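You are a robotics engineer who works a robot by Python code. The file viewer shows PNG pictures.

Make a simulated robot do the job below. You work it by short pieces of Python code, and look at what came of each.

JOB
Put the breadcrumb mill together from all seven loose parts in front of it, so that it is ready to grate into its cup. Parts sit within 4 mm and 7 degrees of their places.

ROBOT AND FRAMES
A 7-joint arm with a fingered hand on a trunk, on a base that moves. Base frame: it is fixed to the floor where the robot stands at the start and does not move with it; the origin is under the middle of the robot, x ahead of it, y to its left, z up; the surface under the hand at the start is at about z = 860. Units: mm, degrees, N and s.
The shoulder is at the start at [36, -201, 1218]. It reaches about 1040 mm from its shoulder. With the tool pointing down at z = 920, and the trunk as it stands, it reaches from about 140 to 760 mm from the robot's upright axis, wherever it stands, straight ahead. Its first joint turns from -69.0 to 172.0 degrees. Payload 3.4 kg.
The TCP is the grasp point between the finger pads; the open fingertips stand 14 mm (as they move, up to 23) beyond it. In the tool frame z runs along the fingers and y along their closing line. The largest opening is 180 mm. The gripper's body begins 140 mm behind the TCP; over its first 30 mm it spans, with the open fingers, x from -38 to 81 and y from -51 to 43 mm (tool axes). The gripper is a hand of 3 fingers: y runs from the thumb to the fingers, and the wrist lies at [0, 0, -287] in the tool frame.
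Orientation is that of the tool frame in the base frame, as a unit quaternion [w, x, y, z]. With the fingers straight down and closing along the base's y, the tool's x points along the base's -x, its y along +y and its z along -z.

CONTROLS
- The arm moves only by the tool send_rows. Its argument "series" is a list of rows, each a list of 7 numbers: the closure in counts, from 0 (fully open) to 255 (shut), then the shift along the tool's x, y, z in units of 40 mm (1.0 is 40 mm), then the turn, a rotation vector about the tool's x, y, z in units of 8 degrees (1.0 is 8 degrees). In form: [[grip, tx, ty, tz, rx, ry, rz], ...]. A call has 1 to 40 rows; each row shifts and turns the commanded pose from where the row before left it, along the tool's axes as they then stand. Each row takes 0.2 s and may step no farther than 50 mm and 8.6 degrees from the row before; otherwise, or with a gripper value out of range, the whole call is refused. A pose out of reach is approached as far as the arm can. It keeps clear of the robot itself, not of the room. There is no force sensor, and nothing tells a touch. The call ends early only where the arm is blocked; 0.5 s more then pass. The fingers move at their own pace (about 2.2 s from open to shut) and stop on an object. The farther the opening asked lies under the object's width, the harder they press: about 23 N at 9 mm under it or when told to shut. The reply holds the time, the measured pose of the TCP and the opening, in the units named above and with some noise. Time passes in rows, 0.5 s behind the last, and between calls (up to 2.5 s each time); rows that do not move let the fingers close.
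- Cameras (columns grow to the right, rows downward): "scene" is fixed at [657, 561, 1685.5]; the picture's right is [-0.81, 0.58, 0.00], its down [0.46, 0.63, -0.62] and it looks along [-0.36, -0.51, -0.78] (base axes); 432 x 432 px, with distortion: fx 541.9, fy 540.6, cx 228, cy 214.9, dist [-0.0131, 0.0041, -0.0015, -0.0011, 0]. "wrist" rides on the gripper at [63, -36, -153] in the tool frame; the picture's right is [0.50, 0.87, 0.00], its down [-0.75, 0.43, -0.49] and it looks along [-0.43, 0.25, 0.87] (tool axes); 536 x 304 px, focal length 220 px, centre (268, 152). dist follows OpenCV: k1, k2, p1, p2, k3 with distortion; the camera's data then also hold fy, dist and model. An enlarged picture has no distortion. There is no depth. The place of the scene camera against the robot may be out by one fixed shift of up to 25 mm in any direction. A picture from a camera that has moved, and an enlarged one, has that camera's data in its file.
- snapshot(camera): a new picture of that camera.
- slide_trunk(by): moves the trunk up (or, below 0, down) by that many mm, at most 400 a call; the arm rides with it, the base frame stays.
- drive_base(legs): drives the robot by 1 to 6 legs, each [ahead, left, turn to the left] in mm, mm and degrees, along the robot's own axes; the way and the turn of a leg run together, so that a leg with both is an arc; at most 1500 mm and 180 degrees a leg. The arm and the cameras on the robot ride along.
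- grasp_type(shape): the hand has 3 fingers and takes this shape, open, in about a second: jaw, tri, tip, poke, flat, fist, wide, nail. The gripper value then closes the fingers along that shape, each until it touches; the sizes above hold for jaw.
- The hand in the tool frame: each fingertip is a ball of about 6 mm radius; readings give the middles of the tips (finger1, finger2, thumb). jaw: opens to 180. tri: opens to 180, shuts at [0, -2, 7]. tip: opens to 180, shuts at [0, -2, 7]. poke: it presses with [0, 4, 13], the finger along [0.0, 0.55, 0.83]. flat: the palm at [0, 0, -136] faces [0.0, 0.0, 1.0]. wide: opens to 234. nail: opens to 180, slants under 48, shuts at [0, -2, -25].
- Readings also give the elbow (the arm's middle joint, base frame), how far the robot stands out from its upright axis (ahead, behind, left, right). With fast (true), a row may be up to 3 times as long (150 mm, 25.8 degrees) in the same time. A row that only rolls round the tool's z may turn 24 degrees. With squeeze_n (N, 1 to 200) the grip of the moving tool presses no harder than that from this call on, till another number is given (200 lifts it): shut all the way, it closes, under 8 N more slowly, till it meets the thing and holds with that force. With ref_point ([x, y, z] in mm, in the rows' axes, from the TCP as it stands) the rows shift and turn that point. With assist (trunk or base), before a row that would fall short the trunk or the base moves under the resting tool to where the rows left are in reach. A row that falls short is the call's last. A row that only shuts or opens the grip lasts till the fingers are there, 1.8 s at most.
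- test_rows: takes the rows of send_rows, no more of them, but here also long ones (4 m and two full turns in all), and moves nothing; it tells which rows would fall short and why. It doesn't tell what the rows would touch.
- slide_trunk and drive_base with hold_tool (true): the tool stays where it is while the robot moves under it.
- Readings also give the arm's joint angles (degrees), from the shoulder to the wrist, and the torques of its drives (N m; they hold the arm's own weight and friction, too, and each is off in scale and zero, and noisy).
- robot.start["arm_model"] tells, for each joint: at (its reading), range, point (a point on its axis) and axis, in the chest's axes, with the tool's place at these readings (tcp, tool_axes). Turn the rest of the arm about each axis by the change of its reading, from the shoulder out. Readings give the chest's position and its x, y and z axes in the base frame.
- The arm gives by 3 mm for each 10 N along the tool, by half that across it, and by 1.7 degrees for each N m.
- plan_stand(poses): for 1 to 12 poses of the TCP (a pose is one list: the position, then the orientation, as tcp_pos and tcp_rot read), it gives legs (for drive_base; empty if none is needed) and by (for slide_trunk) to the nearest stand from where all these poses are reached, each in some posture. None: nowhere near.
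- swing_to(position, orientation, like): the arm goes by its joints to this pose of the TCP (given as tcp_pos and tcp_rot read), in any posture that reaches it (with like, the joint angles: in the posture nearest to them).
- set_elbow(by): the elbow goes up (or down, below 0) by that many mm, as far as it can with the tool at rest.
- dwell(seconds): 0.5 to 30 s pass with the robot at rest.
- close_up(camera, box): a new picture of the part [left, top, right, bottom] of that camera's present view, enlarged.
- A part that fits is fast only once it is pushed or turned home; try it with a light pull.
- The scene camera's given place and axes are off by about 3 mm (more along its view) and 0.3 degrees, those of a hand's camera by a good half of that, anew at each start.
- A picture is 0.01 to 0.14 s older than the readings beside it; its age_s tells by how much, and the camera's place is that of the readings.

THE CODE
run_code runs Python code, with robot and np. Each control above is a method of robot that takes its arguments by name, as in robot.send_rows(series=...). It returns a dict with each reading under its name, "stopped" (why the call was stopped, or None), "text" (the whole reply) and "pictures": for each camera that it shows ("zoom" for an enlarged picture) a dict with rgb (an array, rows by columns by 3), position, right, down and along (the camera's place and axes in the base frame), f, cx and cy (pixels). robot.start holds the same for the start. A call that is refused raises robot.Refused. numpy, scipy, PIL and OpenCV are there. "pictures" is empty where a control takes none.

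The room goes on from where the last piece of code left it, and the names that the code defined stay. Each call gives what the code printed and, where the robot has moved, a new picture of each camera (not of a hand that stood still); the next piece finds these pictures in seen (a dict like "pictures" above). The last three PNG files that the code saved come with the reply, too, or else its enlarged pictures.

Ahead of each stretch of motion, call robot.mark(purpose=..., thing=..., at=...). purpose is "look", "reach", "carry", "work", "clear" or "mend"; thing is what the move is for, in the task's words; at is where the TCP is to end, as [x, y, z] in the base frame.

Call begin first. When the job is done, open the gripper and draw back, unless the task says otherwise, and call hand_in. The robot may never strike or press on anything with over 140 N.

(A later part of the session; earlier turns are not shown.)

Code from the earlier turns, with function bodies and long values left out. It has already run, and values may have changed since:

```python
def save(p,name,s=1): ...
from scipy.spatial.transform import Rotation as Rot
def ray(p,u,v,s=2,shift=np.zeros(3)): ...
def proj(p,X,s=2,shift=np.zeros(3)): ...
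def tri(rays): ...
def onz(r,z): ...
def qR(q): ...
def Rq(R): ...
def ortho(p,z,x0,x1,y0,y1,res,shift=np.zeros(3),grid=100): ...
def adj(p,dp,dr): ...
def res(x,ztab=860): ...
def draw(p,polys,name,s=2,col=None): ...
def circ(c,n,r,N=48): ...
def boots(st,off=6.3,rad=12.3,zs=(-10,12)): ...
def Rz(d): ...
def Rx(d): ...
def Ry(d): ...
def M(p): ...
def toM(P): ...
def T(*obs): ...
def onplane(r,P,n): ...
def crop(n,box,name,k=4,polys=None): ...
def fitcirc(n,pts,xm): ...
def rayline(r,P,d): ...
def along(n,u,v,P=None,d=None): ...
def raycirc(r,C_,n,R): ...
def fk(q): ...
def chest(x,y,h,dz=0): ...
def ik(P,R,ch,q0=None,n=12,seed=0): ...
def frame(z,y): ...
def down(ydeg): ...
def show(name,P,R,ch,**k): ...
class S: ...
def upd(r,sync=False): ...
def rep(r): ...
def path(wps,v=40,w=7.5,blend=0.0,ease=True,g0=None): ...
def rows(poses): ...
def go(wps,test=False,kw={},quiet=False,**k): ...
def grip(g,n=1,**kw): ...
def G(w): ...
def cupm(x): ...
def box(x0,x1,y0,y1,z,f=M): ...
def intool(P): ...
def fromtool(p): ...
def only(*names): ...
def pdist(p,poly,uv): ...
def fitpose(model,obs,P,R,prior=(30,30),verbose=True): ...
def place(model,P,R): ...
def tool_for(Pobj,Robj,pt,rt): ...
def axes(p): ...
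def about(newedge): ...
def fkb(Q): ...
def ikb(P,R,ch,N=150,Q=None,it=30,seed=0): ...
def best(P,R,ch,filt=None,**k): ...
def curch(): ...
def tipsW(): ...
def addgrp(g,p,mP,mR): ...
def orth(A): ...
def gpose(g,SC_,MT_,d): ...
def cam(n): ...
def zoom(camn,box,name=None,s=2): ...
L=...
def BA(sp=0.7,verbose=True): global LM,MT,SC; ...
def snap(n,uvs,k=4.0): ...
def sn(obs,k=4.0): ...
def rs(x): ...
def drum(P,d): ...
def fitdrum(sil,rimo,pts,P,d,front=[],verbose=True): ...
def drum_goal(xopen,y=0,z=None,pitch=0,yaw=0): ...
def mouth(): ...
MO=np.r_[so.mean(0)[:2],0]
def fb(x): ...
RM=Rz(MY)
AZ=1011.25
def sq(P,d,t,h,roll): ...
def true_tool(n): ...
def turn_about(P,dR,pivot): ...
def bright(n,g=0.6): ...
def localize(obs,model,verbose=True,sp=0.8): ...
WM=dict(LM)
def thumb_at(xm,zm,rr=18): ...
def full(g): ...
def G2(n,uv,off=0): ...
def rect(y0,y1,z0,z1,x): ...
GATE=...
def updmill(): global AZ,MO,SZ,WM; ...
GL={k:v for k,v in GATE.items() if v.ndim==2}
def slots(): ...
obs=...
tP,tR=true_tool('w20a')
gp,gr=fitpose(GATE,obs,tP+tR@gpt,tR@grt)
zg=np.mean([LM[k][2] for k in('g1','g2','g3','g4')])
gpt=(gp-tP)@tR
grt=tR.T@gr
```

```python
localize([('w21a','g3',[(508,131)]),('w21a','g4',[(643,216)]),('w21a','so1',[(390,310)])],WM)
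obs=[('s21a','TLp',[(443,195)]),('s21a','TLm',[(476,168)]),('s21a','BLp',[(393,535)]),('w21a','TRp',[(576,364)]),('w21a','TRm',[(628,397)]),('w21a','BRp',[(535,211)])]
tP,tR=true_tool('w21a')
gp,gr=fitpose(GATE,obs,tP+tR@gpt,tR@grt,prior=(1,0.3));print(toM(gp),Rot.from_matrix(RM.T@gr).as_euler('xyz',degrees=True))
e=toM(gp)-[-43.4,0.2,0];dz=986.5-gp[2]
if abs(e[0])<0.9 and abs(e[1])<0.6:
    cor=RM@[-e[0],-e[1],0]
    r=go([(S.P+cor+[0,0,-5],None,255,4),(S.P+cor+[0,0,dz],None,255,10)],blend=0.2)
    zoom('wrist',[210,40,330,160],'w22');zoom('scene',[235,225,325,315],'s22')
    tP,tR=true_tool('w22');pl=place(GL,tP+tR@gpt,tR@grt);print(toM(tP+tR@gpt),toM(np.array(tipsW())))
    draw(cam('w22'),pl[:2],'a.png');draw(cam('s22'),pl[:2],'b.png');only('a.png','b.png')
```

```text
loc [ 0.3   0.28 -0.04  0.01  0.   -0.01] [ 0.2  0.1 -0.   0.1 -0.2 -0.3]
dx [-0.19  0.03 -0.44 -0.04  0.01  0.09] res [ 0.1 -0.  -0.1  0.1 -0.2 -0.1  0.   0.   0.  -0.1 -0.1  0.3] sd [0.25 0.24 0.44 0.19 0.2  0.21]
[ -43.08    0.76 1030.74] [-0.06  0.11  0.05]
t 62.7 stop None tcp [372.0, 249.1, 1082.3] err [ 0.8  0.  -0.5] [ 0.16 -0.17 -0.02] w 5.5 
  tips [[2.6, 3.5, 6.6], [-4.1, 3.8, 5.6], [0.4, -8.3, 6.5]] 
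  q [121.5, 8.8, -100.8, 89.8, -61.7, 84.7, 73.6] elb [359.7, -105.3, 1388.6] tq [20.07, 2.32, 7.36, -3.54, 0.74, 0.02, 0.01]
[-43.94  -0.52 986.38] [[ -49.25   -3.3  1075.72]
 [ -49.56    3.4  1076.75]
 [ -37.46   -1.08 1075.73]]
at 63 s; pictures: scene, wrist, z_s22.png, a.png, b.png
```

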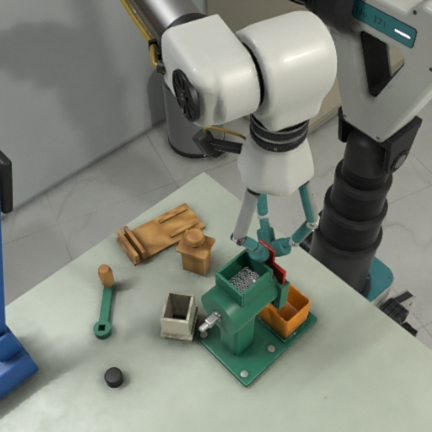

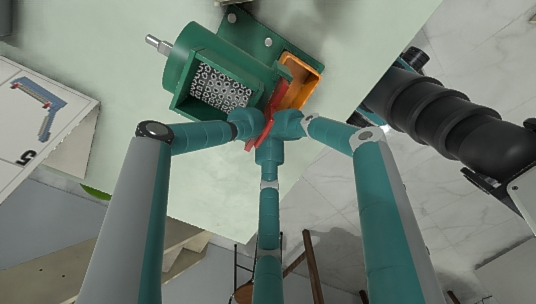

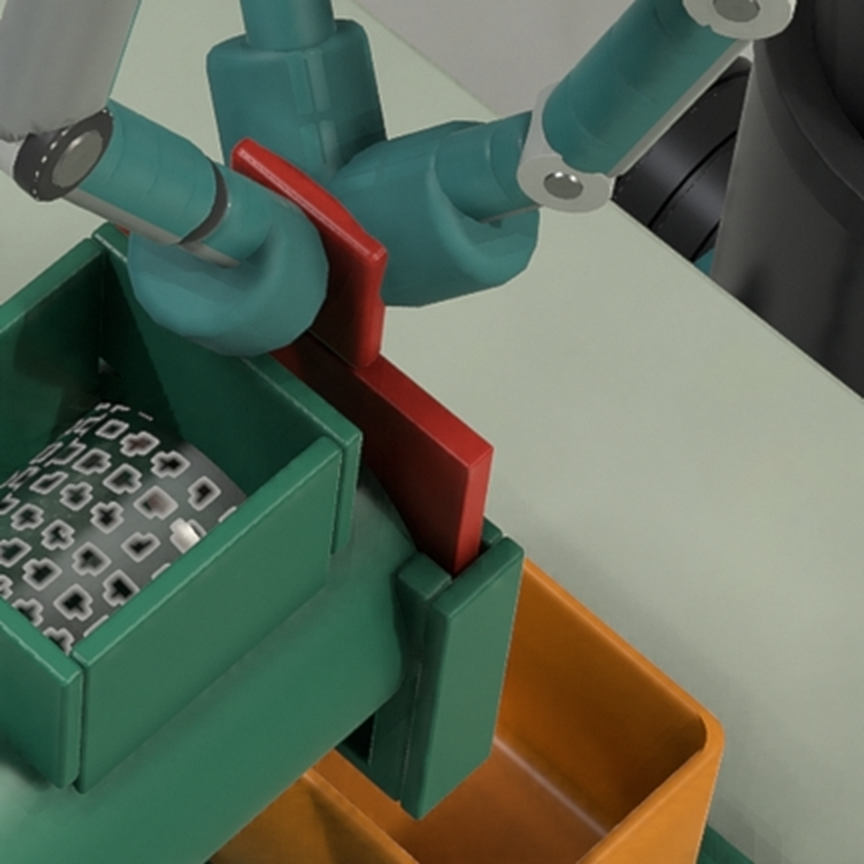

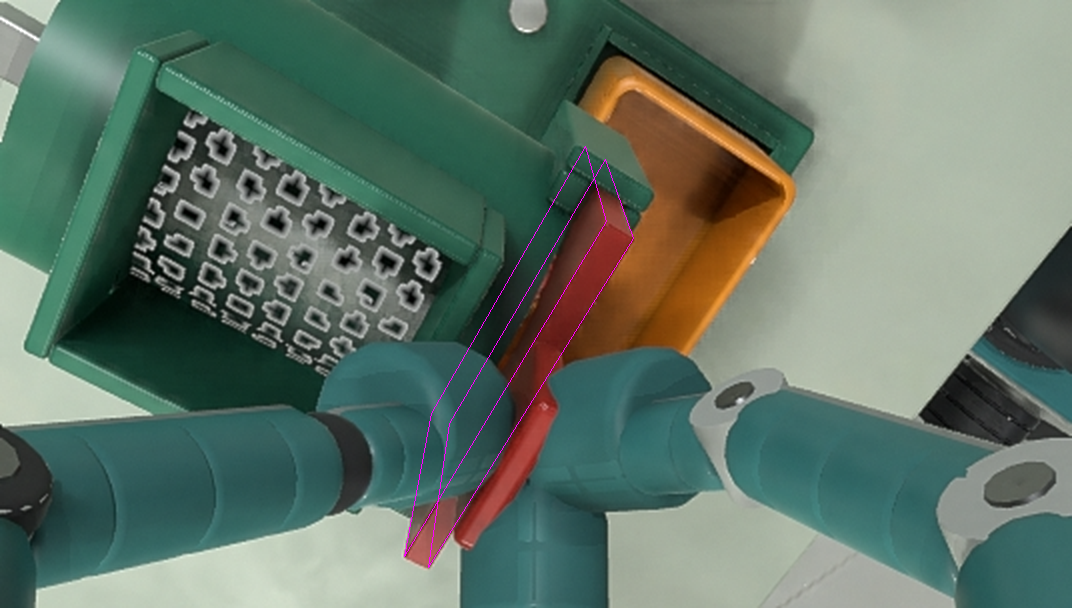

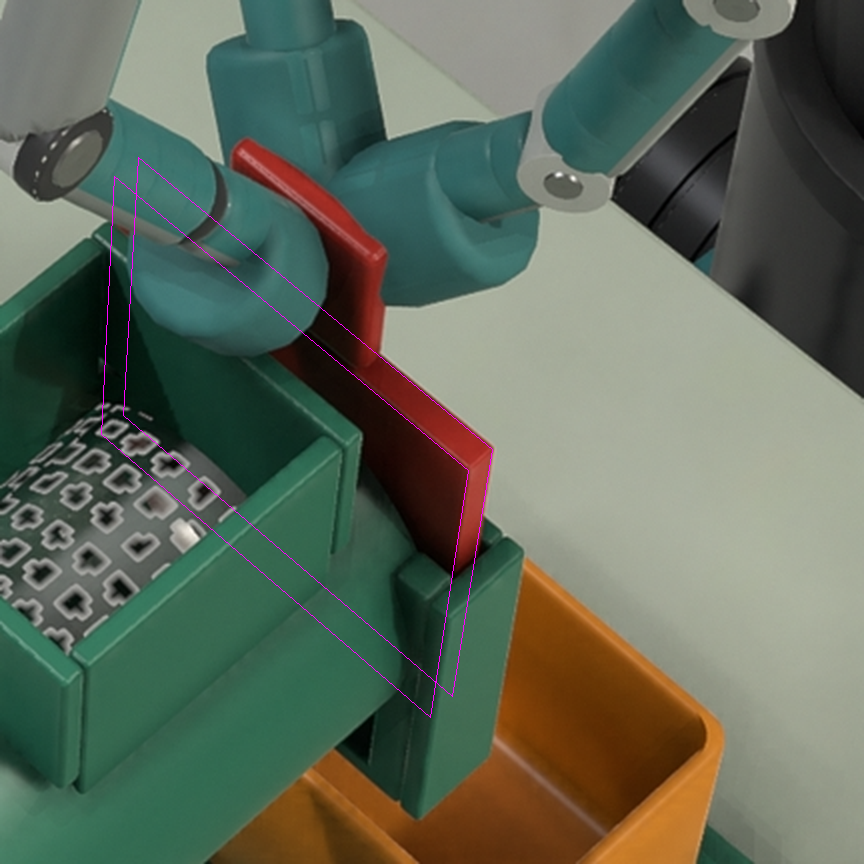

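```python
robot.mark(purpose='clear',thing='red gate plate',at=list(S.P+[0,0,25]))
r=grip(G(18))
hp=np.array([LM[k] for k in('hopA','hopB','hopC','hopD')]);HC=hp.mean(0);v1=hp[2]-hp[1]+hp[3]-hp[0];v2=hp[1]-hp[0]+hp[2]-hp[3]
HY=(np.degrees(np.arctan2(v1[1],v1[0]))+np.degrees(np.arctan2(v2[1],v2[0]))-90)/2;print('hopper',HC,HY,np.linalg.norm(v1)/2,np.linalg.norm(v2)/2)
zoom('scene',[235,225,325,315],'s23');zoom('wrist',[210,40,330,160],'w23')
seatG=place(GL,M([-43.4,0.2,AZ-35]),RM);draw(cam('s23'),seatG[:4],'a.png');draw(cam('w23'),seatG[:4],'b.png');only('a.png','b.png')
```

```text
t 64.2 stop None tcp [372.1, 249.0, 1082.4] err [ 0.9 -0.1 -0.4] [ 0.16 -0.17 -0.02] w 16.6 
  tips [[13.0, 6.9, 6.7], [-13.2, 8.0, 6.9], [0.2, -15.0, 8.1]] 
  q [121.5, 8.8, -100.8, 89.8, -61.7, 84.7, 73.6] elb [359.7, -105.3, 1388.6] tq [20.14, 1.34, 7.49, -4.15, 0.88, 0.03, -0.03]
hopper [483.26 179.82 929.77] 45.85039353922568 50.45754388633919 43.462114916683035
at 64 s; pictures: scene, wrist, z_w23.png, a.png, b.png
```

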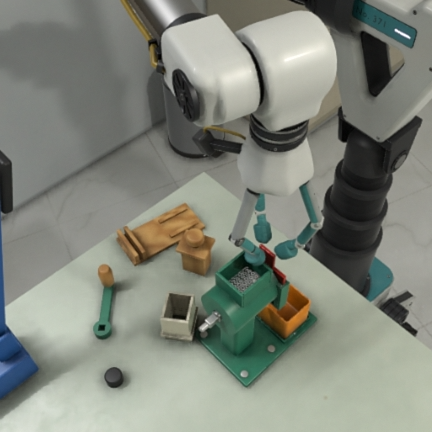

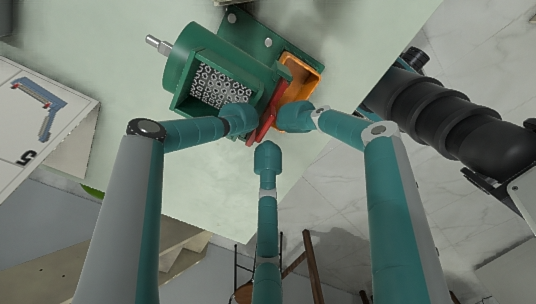

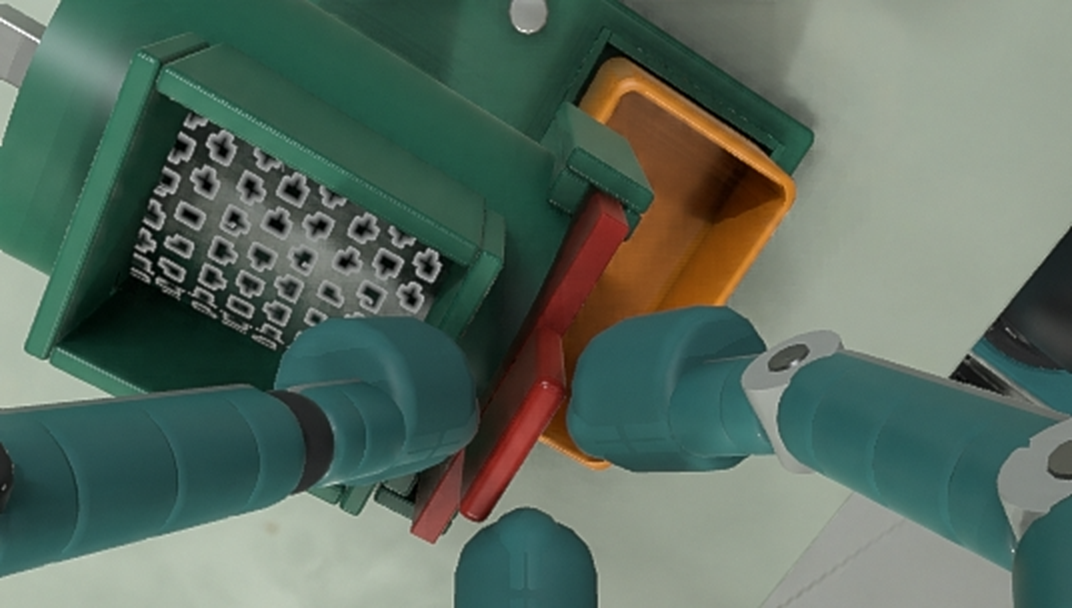

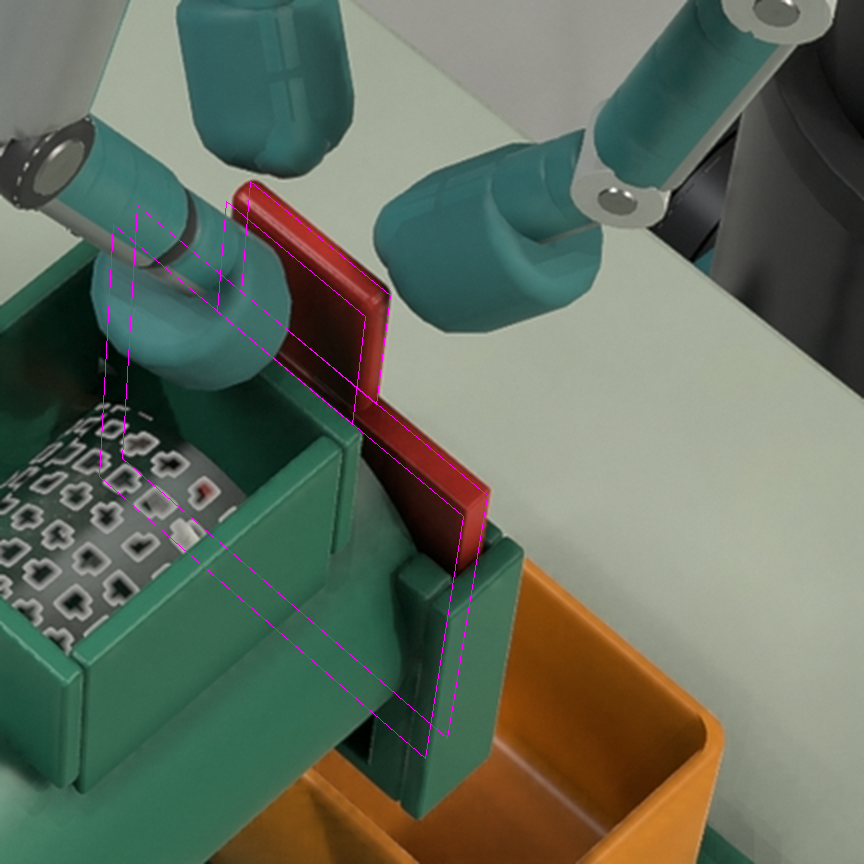

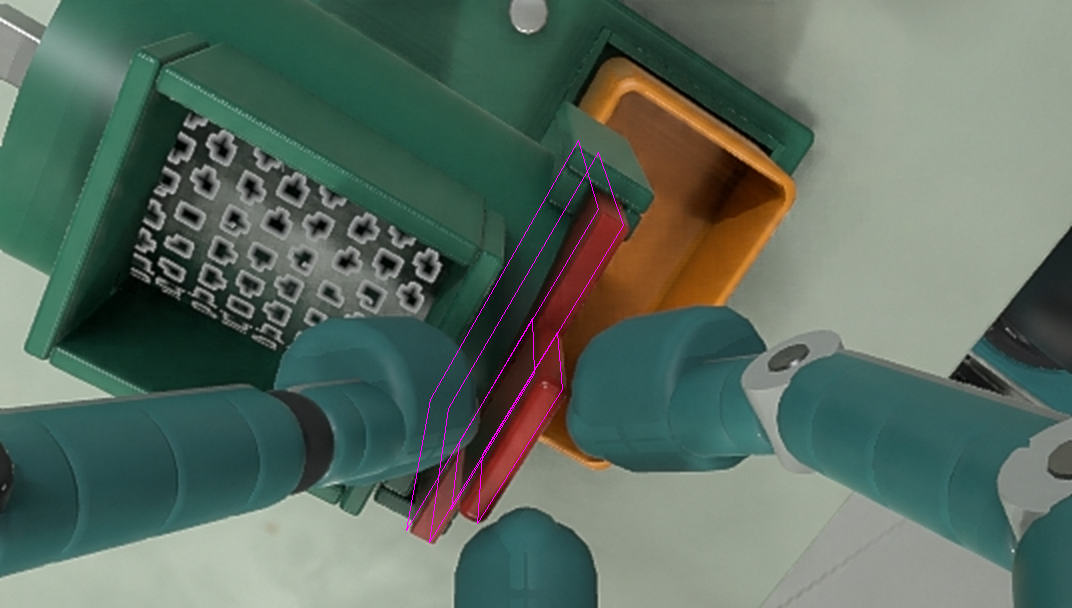

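```python
Rhp=down(HY+180);Ph=np.r_[HC[:2],HC[2]-5]
robot.mark(purpose='reach',thing='hopper',at=list(Ph))
seq=[(S.P+[0,0,25],None,G(20),20),(M([20,-70,1108]),down(210),G(50)),(Ph+[2,-3,130],Rhp,G(68)),(Ph+[0,0,40],Rhp,G(68)),(Ph,Rhp,G(68),18)]
go(seq,test=True,v=35,blend=0.6)
r=go(seq,v=35,blend=0.6)
zoom('wrist',[190,50,350,190],'w24');zoom('scene',[130,255,230,355],'s24')
def boxl(hx,hy,z): return np.array([[hx,hy,z],[-hx,hy,z],[-hx,-hy,z],[hx,-hy,z],[hx,hy,z]],float)
HOP={'top':boxl(25.4,21.7,0)}
draw(cam('w24'),place(HOP,HC,Rz(HY))+tipsW(),'a.png');draw(cam('s24'),place(HOP,HC,Rz(HY))+tipsW(),'b.png');only('a.png','b.png')
print((np.array(tipsW())-HC)@Rz(HY))
```

```text
13 every row is in reach
fingertips at the last pose, as now bent (base frame): [[488.0, 166.0, 918.0], [469.0, 183.0, 918.0], [494.0, 191.0, 917.0]]
t 67.2 stop None tcp [482.8, 180.7, 924.6] err [-0.5  0.9 -0.2] [ 0.04  0.11 -0.01] w 65.8 
  tips [[35.0, 20.3, 8.7], [-35.1, 20.2, 8.1], [-0.5, -39.9, 7.8]] 
  q [105.8, 17.0, -106.4, 85.0, -77.0, 78.6, 24.4] elb [393.0, -160.3, 1275.8] tq [23.36, -0.68, 8.23, -1.8, 0.74, -0.02, -0.01]
[[-20.   -34.03 -13.92]
 [-19.89  36.07 -13.19]
 [ 40.2    1.46 -13.  ]]
at 67 s; pictures: scene, wrist, z_s24.png, a.png, b.png
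```

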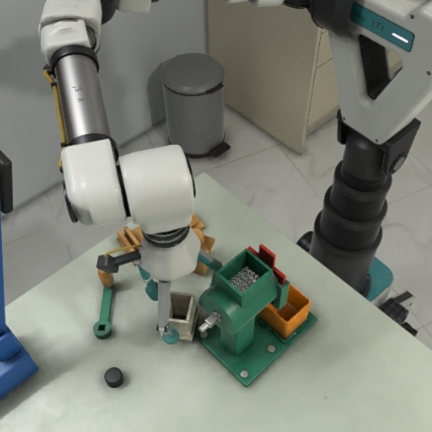

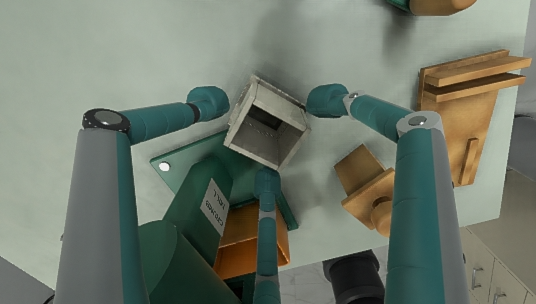

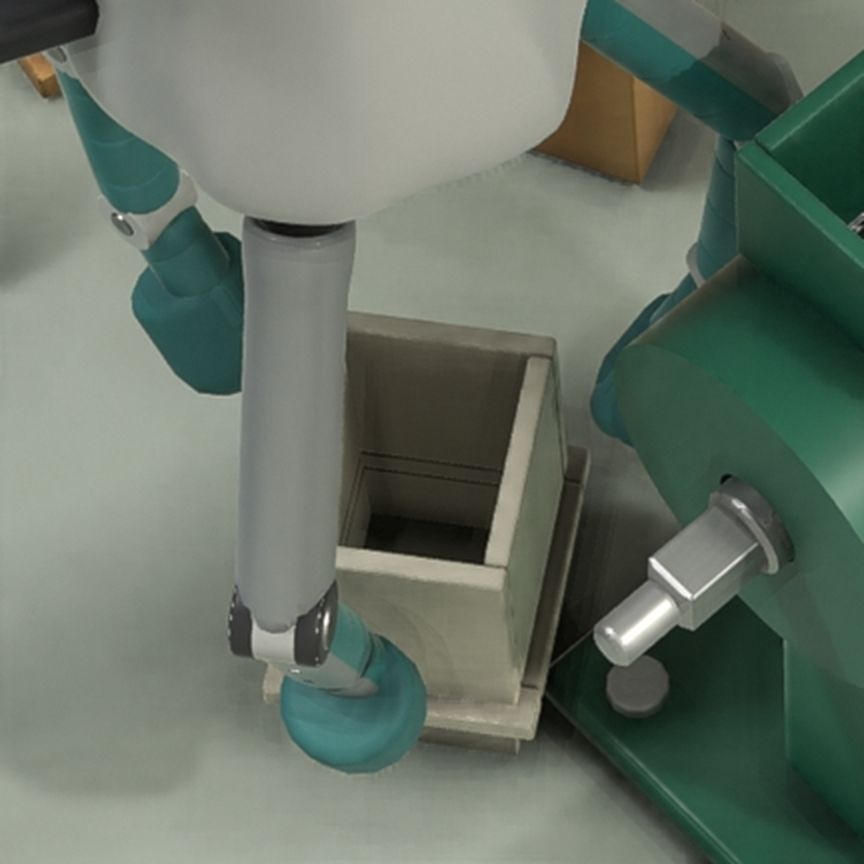

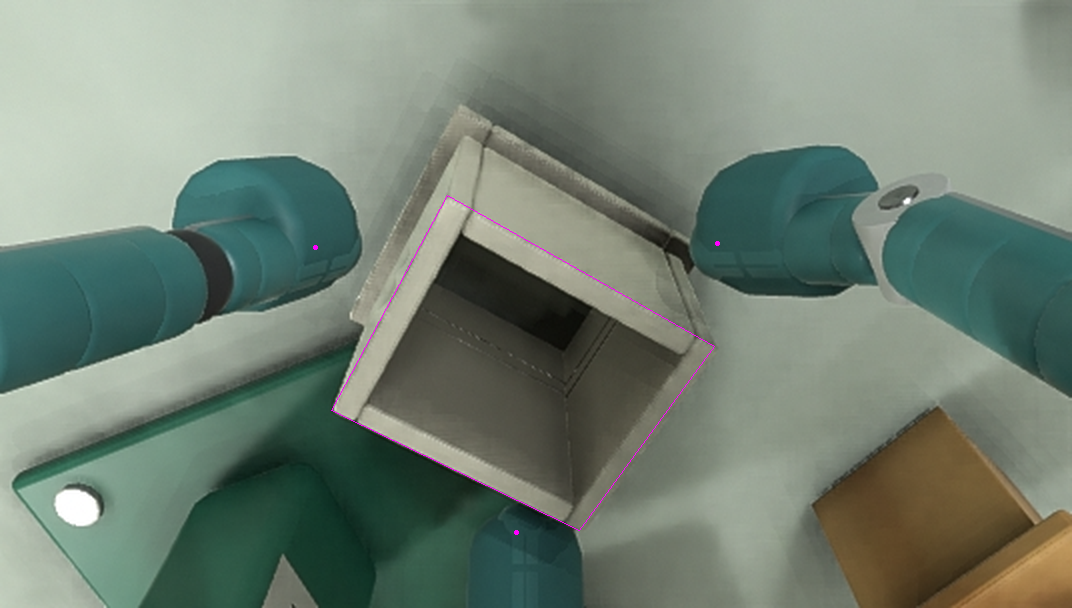

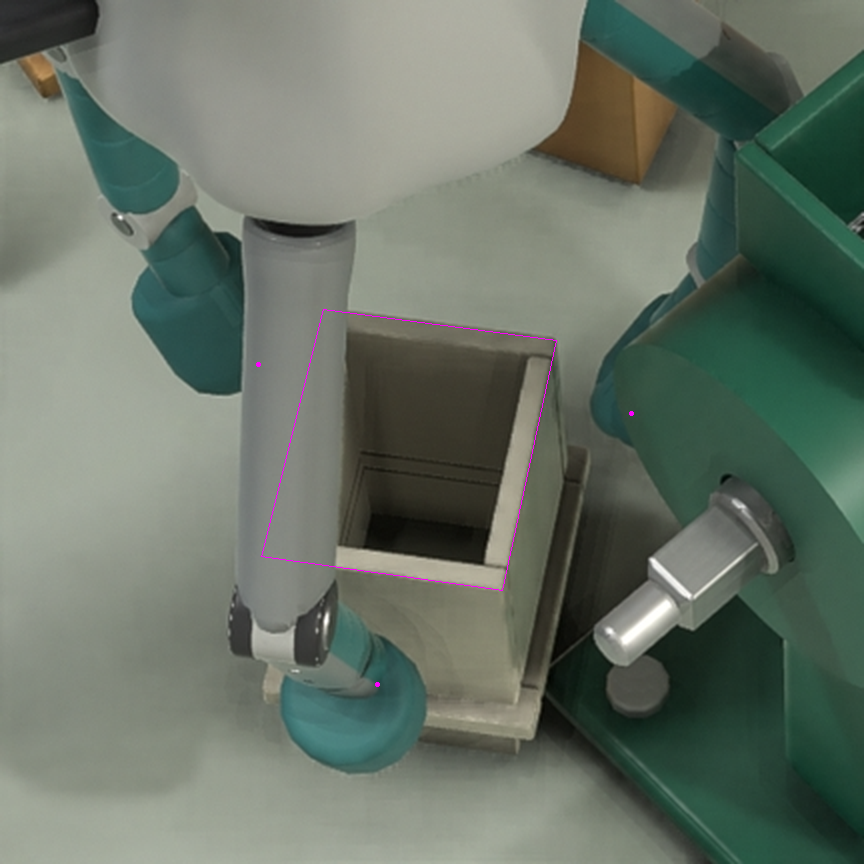

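```python
RH=Rz(HY)
def toH(P): return (np.asarray(P)-HC)@RH
print('spigot A',toH(T(('w10b',739,283),('w17b',467,58))[0]),T(('w10b',739,283),('w17b',467,58))[1])
zb=toH(T(('w10b',739,283),('w17b',467,58))[0])[2]
for n,uv in[('w10b',(687,470)),('s_hop',(541,808)),('s_hop',(243,768))]: print(n,toH(onz(ray(cam(n),*uv),HC[2]+zb)))
print('flange top A',toH(T(('w10b',678,178),('w17b',455,88))[0]),'B',toH(T(('w10b',600,430),('s_hop',640,385))[0]),'D',toH(T(('w24',461,103),('s_hop',186,712))[0]))
X=toH(T(('w10b',678,178),('w17b',455,88))[0])
print('flange bottom',toH(onplane(ray(cam('w10b'),697,195),HC+RH@X,RH[:,0])))
print('socket inner',[toM(onz(ray(cam('w20b'),*uv),SZ)) for uv in[(530,231),(810,397),(432,470)]])
r=grip(255)
zoom('wrist',[190,50,350,190],'w25');tP,tR=true_tool('w25');hpt=(HC-tP)@tR;hrt=tR.T@RH
robot.mark(purpose='carry',thing='hopper',at=list(M([0,0,1118])))
r=go([(S.P+[0,0,12],None,255,10),(S.P+[3,-3,60],None,255,25)],blend=0.3)
zoom('wrist',[190,50,350,190],'w26');zoom('scene',[125,240,225,340],'s26')
tP,tR=true_tool('w26');pl=place(HOP,tP+tR@hpt,tR@hrt)
draw(cam('w26'),pl,'a.png');draw(cam('s26'),pl,'b.png');only('z_w25.png','a.png','b.png')
```

```text
spigot A [-24.56 -19.7  -69.07] [np.float64(0.29665451070522514), np.float64(0.29665451070515797)]
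w10b [-24.9   19.6  -69.07]
s_hop [ 23.8   20.65 -69.07]
s_hop [ 24.12 -20.34 -69.07]
flange top A [-28.8  -25.15 -45.97] B [-28.34  25.81 -45.24] D [ 28.22 -25.67 -46.47]
flange bottom [-28.8  -25.06 -51.28]
socket inner [array([  24.49,  -21.34, 1068.05]), array([ -25.05,  -21.34, 1068.05]), array([  24.48,   21.32, 1068.05])]
t 68.7 stop None tcp [482.8, 180.5, 924.5] err [-0.5  0.7 -0.3] [ 0.04  0.11 -0.01] w 44.2 
  tips [[25.4, 15.0, 6.9], [-25.0, 15.6, 7.6], [0.0, -23.8, 5.5]] 
  q [105.8, 17.0, -106.5, 85.0, -77.1, 78.6, 24.4] elb [393.0, -160.3, 1275.8] tq [24.24, -0.59, 8.77, -2.03, 0.85, 0.03, 0.0]
t 70.3 stop None tcp [487.2, 175.5, 983.8] err [ 0.9 -1.3 -1. ] [ 0.04  0.11 -0.01] w 44.1 
  tips [[25.4, 15.0, 6.9], [-25.0, 15.6, 7.6], [0.2, -22.9, 5.6]] 
  q [109.8, 17.7, -103.5, 83.9, -73.8, 83.5, 22.8] elb [389.4, -163.1, 1304.4] tq [24.37, -0.58, 8.39, -2.53, 0.91, 0.02, 0.03]
at 70 s; pictures: scene, wrist, z_w25.png, a.png, b.png
```

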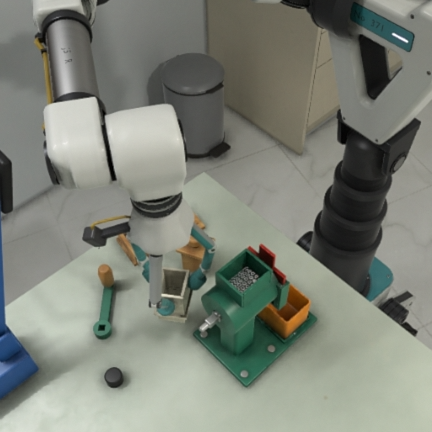

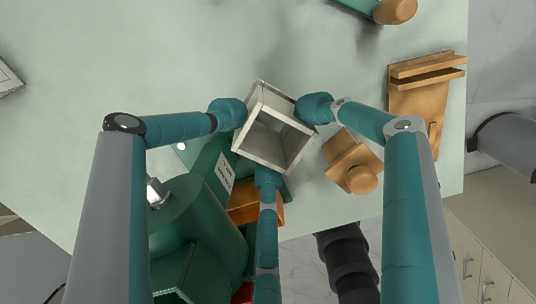

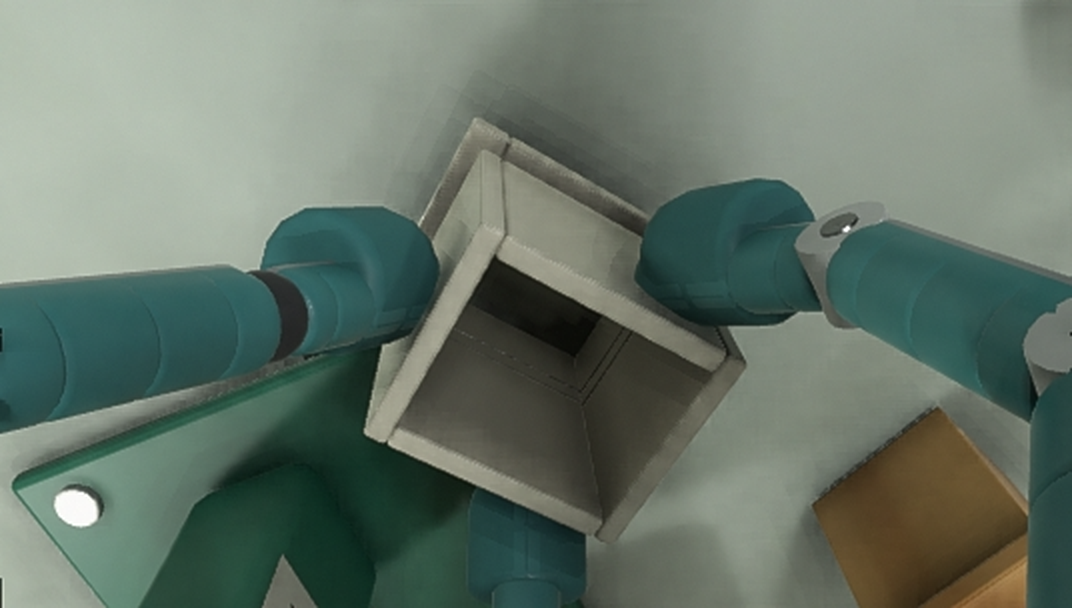

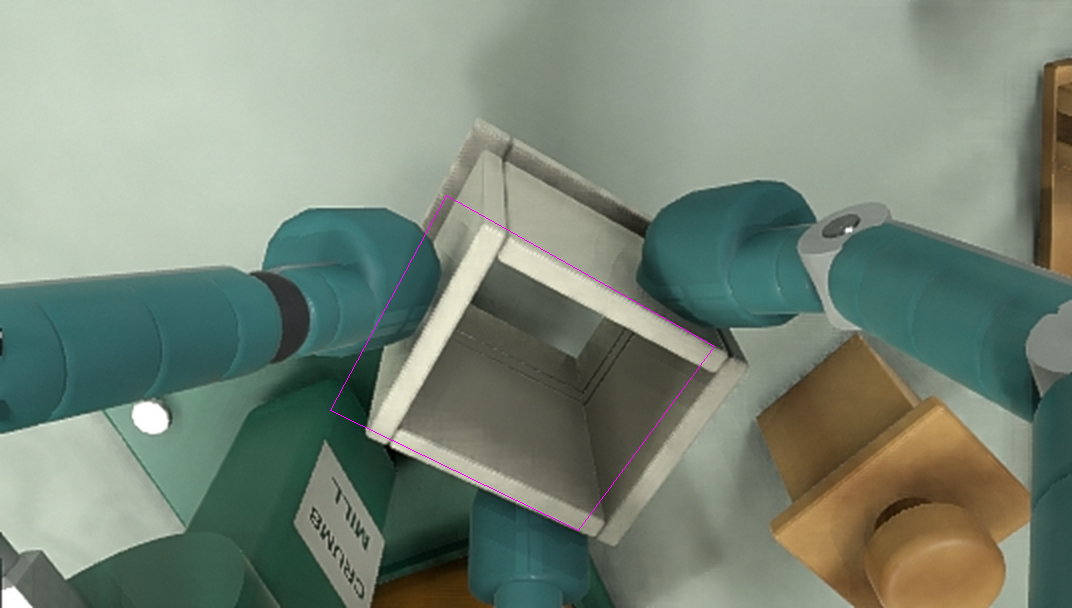

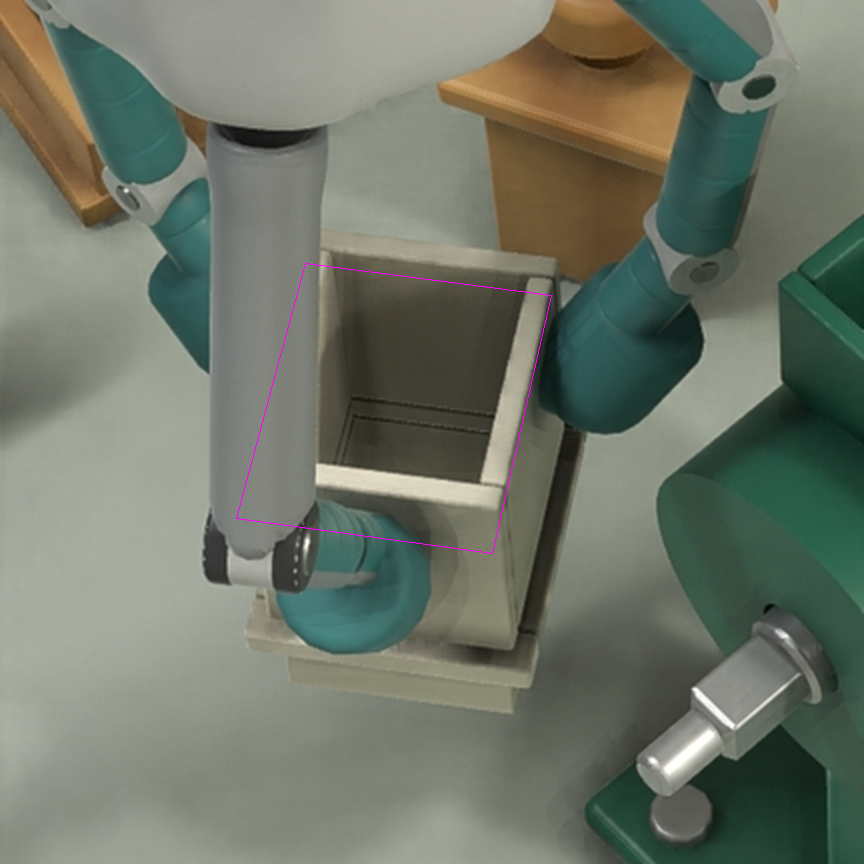

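```python
HOP={'top':boxl(25.3,21.7,0),'ft':boxl(28.5,25.4,-46),'fb':boxl(28.5,25.4,-51),'sp':boxl(24.3,20.3,-69)}
HL=dict(HOP)
for k in list(HL):
    for i,c in enumerate('CBAD'): HOP[k+c]=HL[k][i]
obs=[('w26','topD',[(485,218)]),('w26','topC',[(364,435)]),('w26','topB',[(613,545)]),('w26','topA',[(749,367)]),('w26','ftD',[(478,118)]),
('s26','topB',[(557,257)]),('s26','topC',[(500,508)]),('s26','ftC',[(538,660)]),('s26','ftD',[(245,628)]),('s26','spC',[(513,714)]),('s26','spD',[(289,680)])]
hp_,hr_=fitpose(HOP,obs,tP+tR@hpt,tR@hrt);print(hp_,Rot.from_matrix(RH.T@hr_).as_euler('xyz',degrees=True))
hpt=(hp_-tP)@tR;hrt=tR.T@hr_;off=tP-S.P;print(hpt,off)
draw(cam('w26'),place(HL,hp_,hr_),'a.png');draw(cam('s26'),place(HL,hp_,hr_),'b.png')
Pa,Ra=tool_for(M([0,0,SZ+69+5]),RM,hpt,hrt);print(toM(Pa),Ra[:,2])
seq=[(M([52,-88,1120]),None,255),(M([40,-68,1150]),Rot.from_matrix([S.R,Ra]).mean([.7,.3]).as_matrix(),255),(Pa+[0,0,12],Ra,255,25),(Pa,Ra,255,8)]
ps=go(seq,test=True,v=35,blend=0.6)
for P,R,g in ps:
    c=toM(np.array([HOP['sp'+k] for k in 'CBAD'])@(R@hrt).T+P+R@hpt);print(toM(P).round(),c.min(0).round(),c.max(0).round())
```

```text
dx [-4.52 -5.17  1.98  1.53 -1.52  0.48] res [-0.1  0.6  0.3  0.2 -0.2  0.4 -0.  -0.4  0.5  1.  -0.2  0.3 -0.1 -0.1 -1.2  1.4 -0.3  0.5  0.1 -0.7  0.   0.1] sd [0.23 0.17 0.45 0.36 0.29 0.31]
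[483.41 171.56 990.9 ] [-0.06 -2.19  0.48]
[ 0.13  5.6  -6.98] [ 0.95 -1.14 -0.85]
[   5.33    0.1  1134.86] [-0.04 -0.   -1.  ]
12 every row is in reach
fingertips at the last pose, as now bent (base frame): [[411.0, 231.0, 1128.0], [404.0, 280.0, 1128.0], [445.0, 260.0, 1129.0]]
[ 56. -89. 996.] [  23. -122.  933.] [ 86. -60. 935.]
[  55.  -89. 1028.] [  21. -122.  965.] [ 85. -60. 967.]
[  54.  -88. 1063.] [  20. -121. 1000.] [  83.  -59. 1002.]
[  53.  -88. 1098.] [  19. -121. 1035.] [  82.  -59. 1037.]
[  49.  -83. 1127.] [  15. -115. 1064.] [  78.  -54. 1066.]
[  41.  -69. 1145.] [   7. -100. 1082.] [  69.  -42. 1084.]
[  32.  -52. 1149.] [  -2.  -81. 1087.] [  58.  -26. 1088.]
[  22.  -33. 1148.] [ -11.  -59. 1086.] [  46.   -9. 1087.]
[  12.  -14. 1148.] [ -19.  -37. 1086.] [  34.    8. 1086.]
[   6.   -1. 1144.] [ -24.  -22. 1083.] [  25.   19. 1083.]
[   5.    0. 1138.] [ -24.  -20. 1076.] [  24.   20. 1076.]
[   5.    0. 1135.] [ -24.  -20. 1073.] [  24.   20. 1073.]
at 70 s; pictures: scene, wrist, a.png, b.png
```

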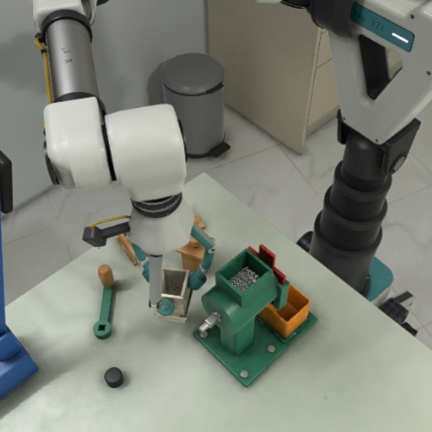

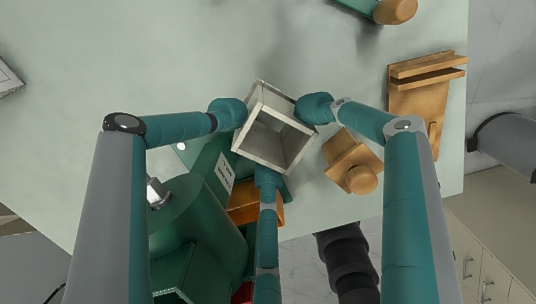

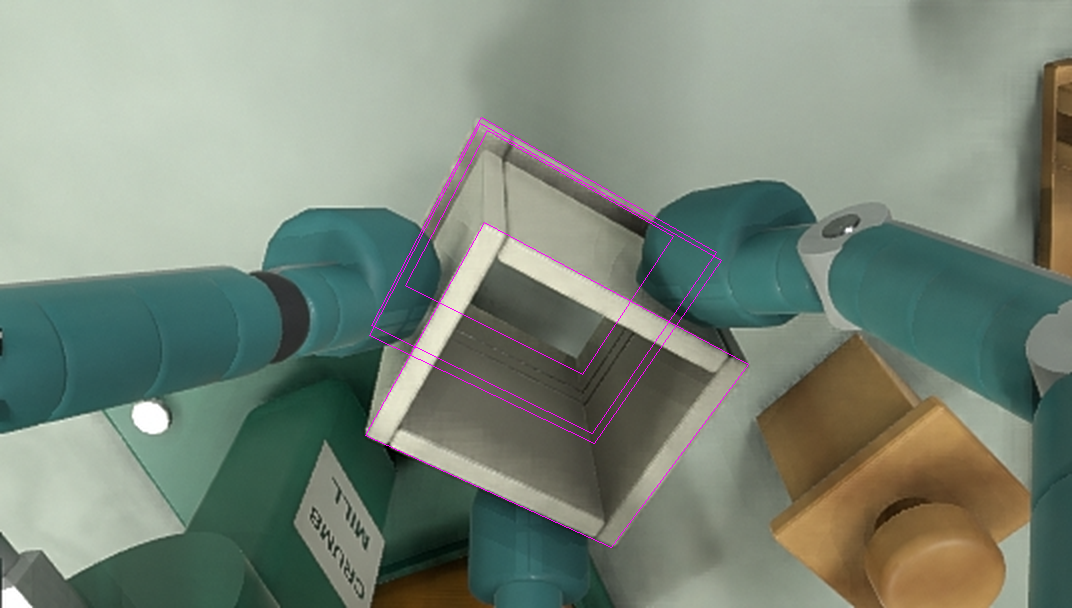

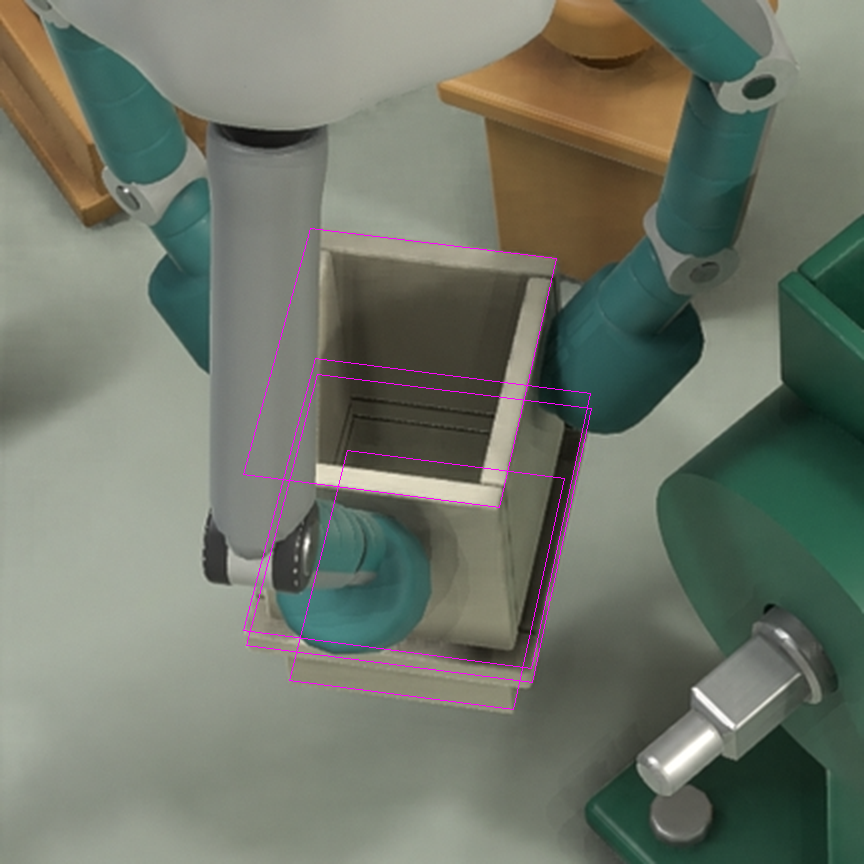

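```python
r=go(seq,v=35,blend=0.6)
zoom('wrist',[205,45,335,185],'w27');zoom('scene',[205,215,295,305],'s27')
tP,tR=true_tool('w27');pl=place(HL,tP+tR@hpt,tR@hrt)
SOC=[box(-28.5,28.5,-25,25,SZ),box(-24.8,24.8,-21.3,21.3,SZ)]
draw(cam('w27'),pl+SOC,'a.png');draw(cam('s27'),pl+SOC,'b.png');only('z_w27.png','z_s27.png','b.png')
```

```text
t 73.4 stop None tcp [422.0, 259.8, 1132.4] err [-0.4  2.5 -2.5] [-0.22  0.13  0.04] w 44.1 
  tips [[24.9, 15.7, 7.5], [-25.8, 16.4, 6.8], [0.7, -22.1, 5.8]] 
  q [122.0, 5.7, -100.4, 74.9, -58.7, 92.2, 64.3] elb [356.4, -85.7, 1398.9] tq [21.36, 2.1, 7.29, -4.64, 0.99, 0.01, 0.01]
at 73 s; pictures: scene, wrist, z_w27.png, z_s27.png, b.png
```

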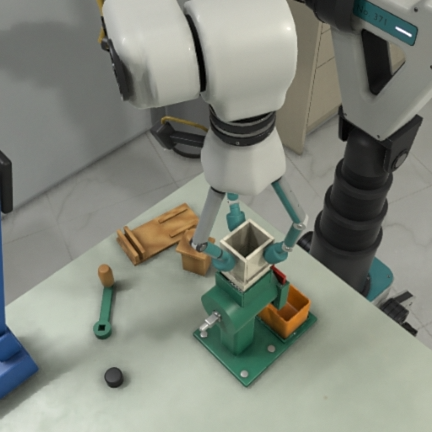

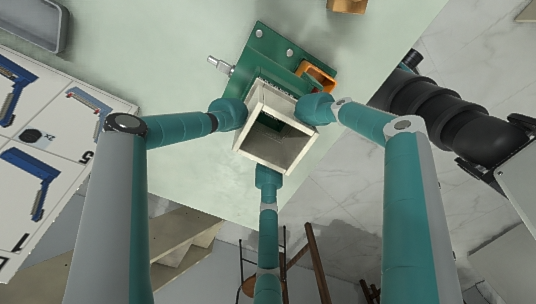

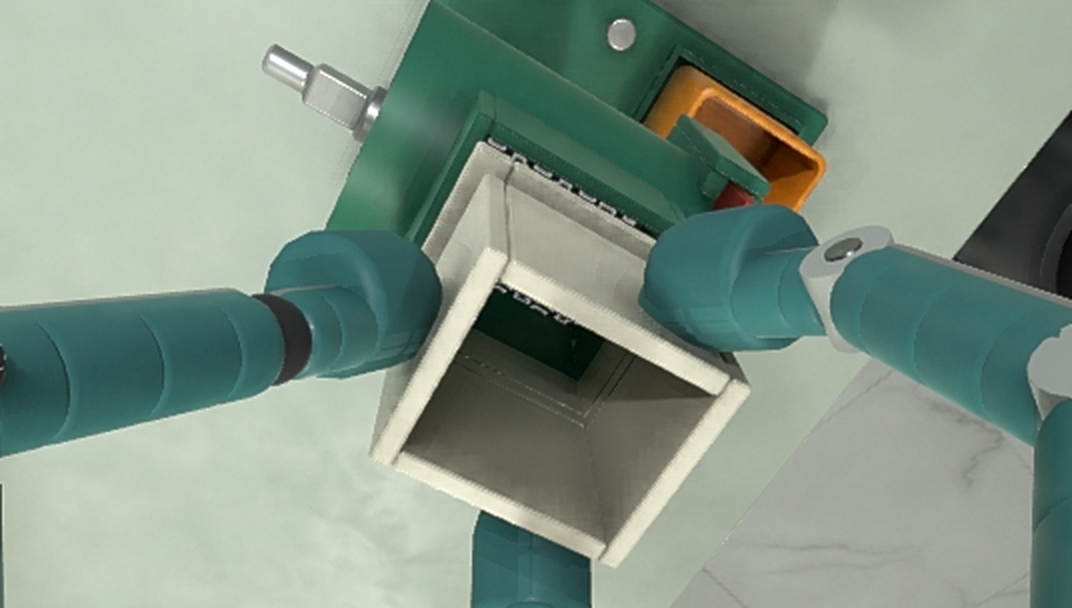

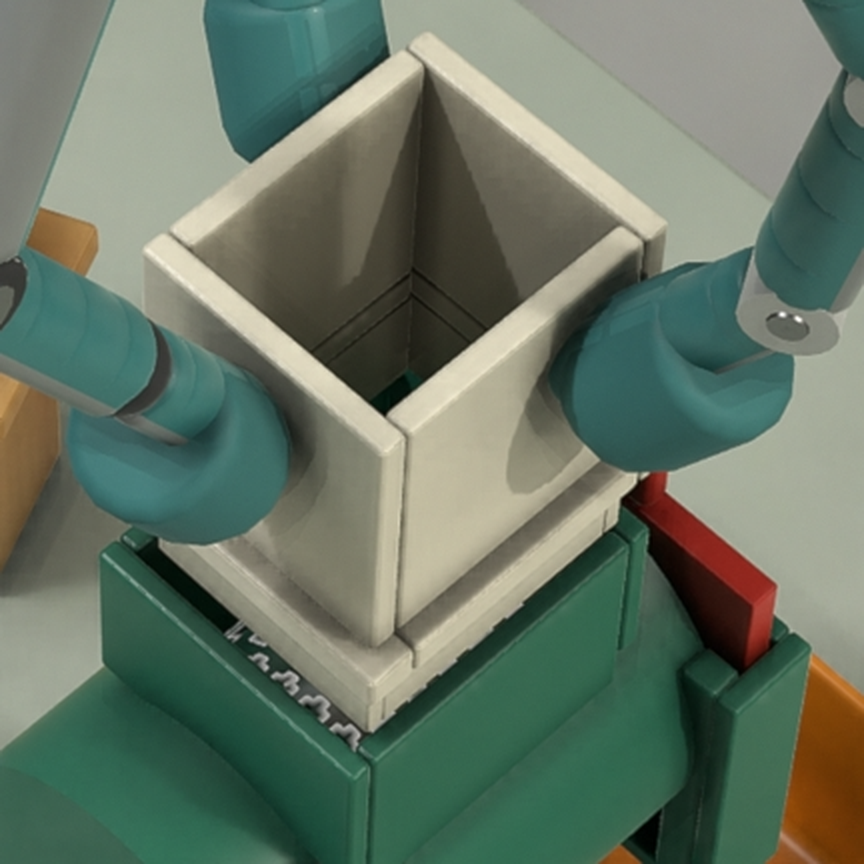

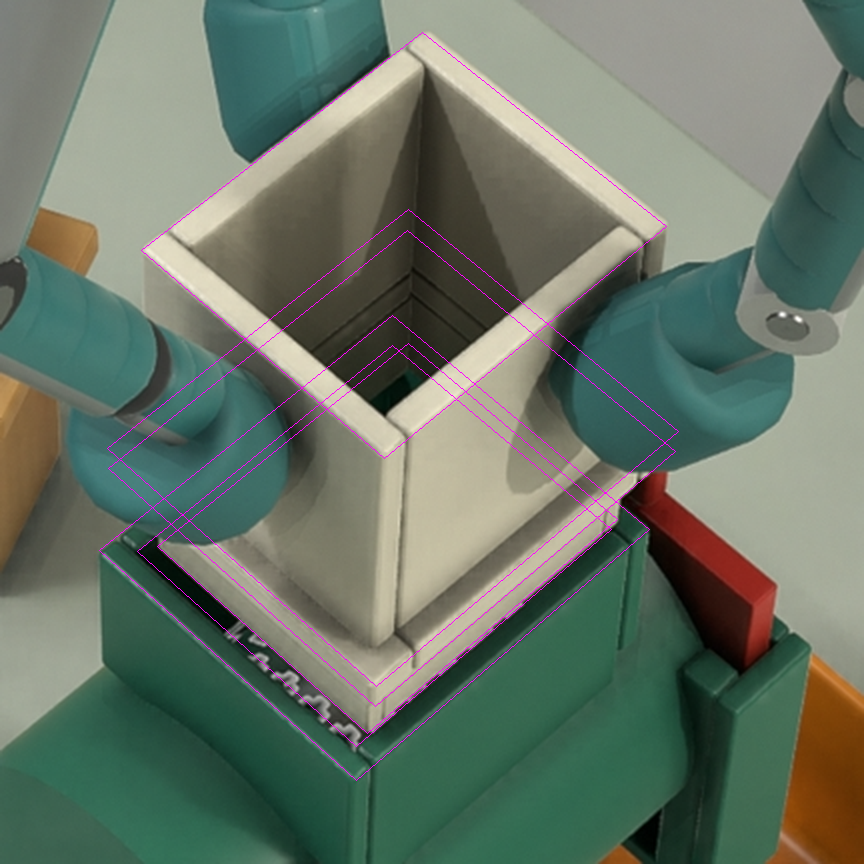

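```python
zoom('wrist',[222,45,312,105],'w27a');draw(bright('w27a',0.7),[],'z_w27a.png')
zoom('scene',[213,255,285,327],'s27a')
```

```text
at 73 s; pictures: z_w27a.png, z_s27a.png
```

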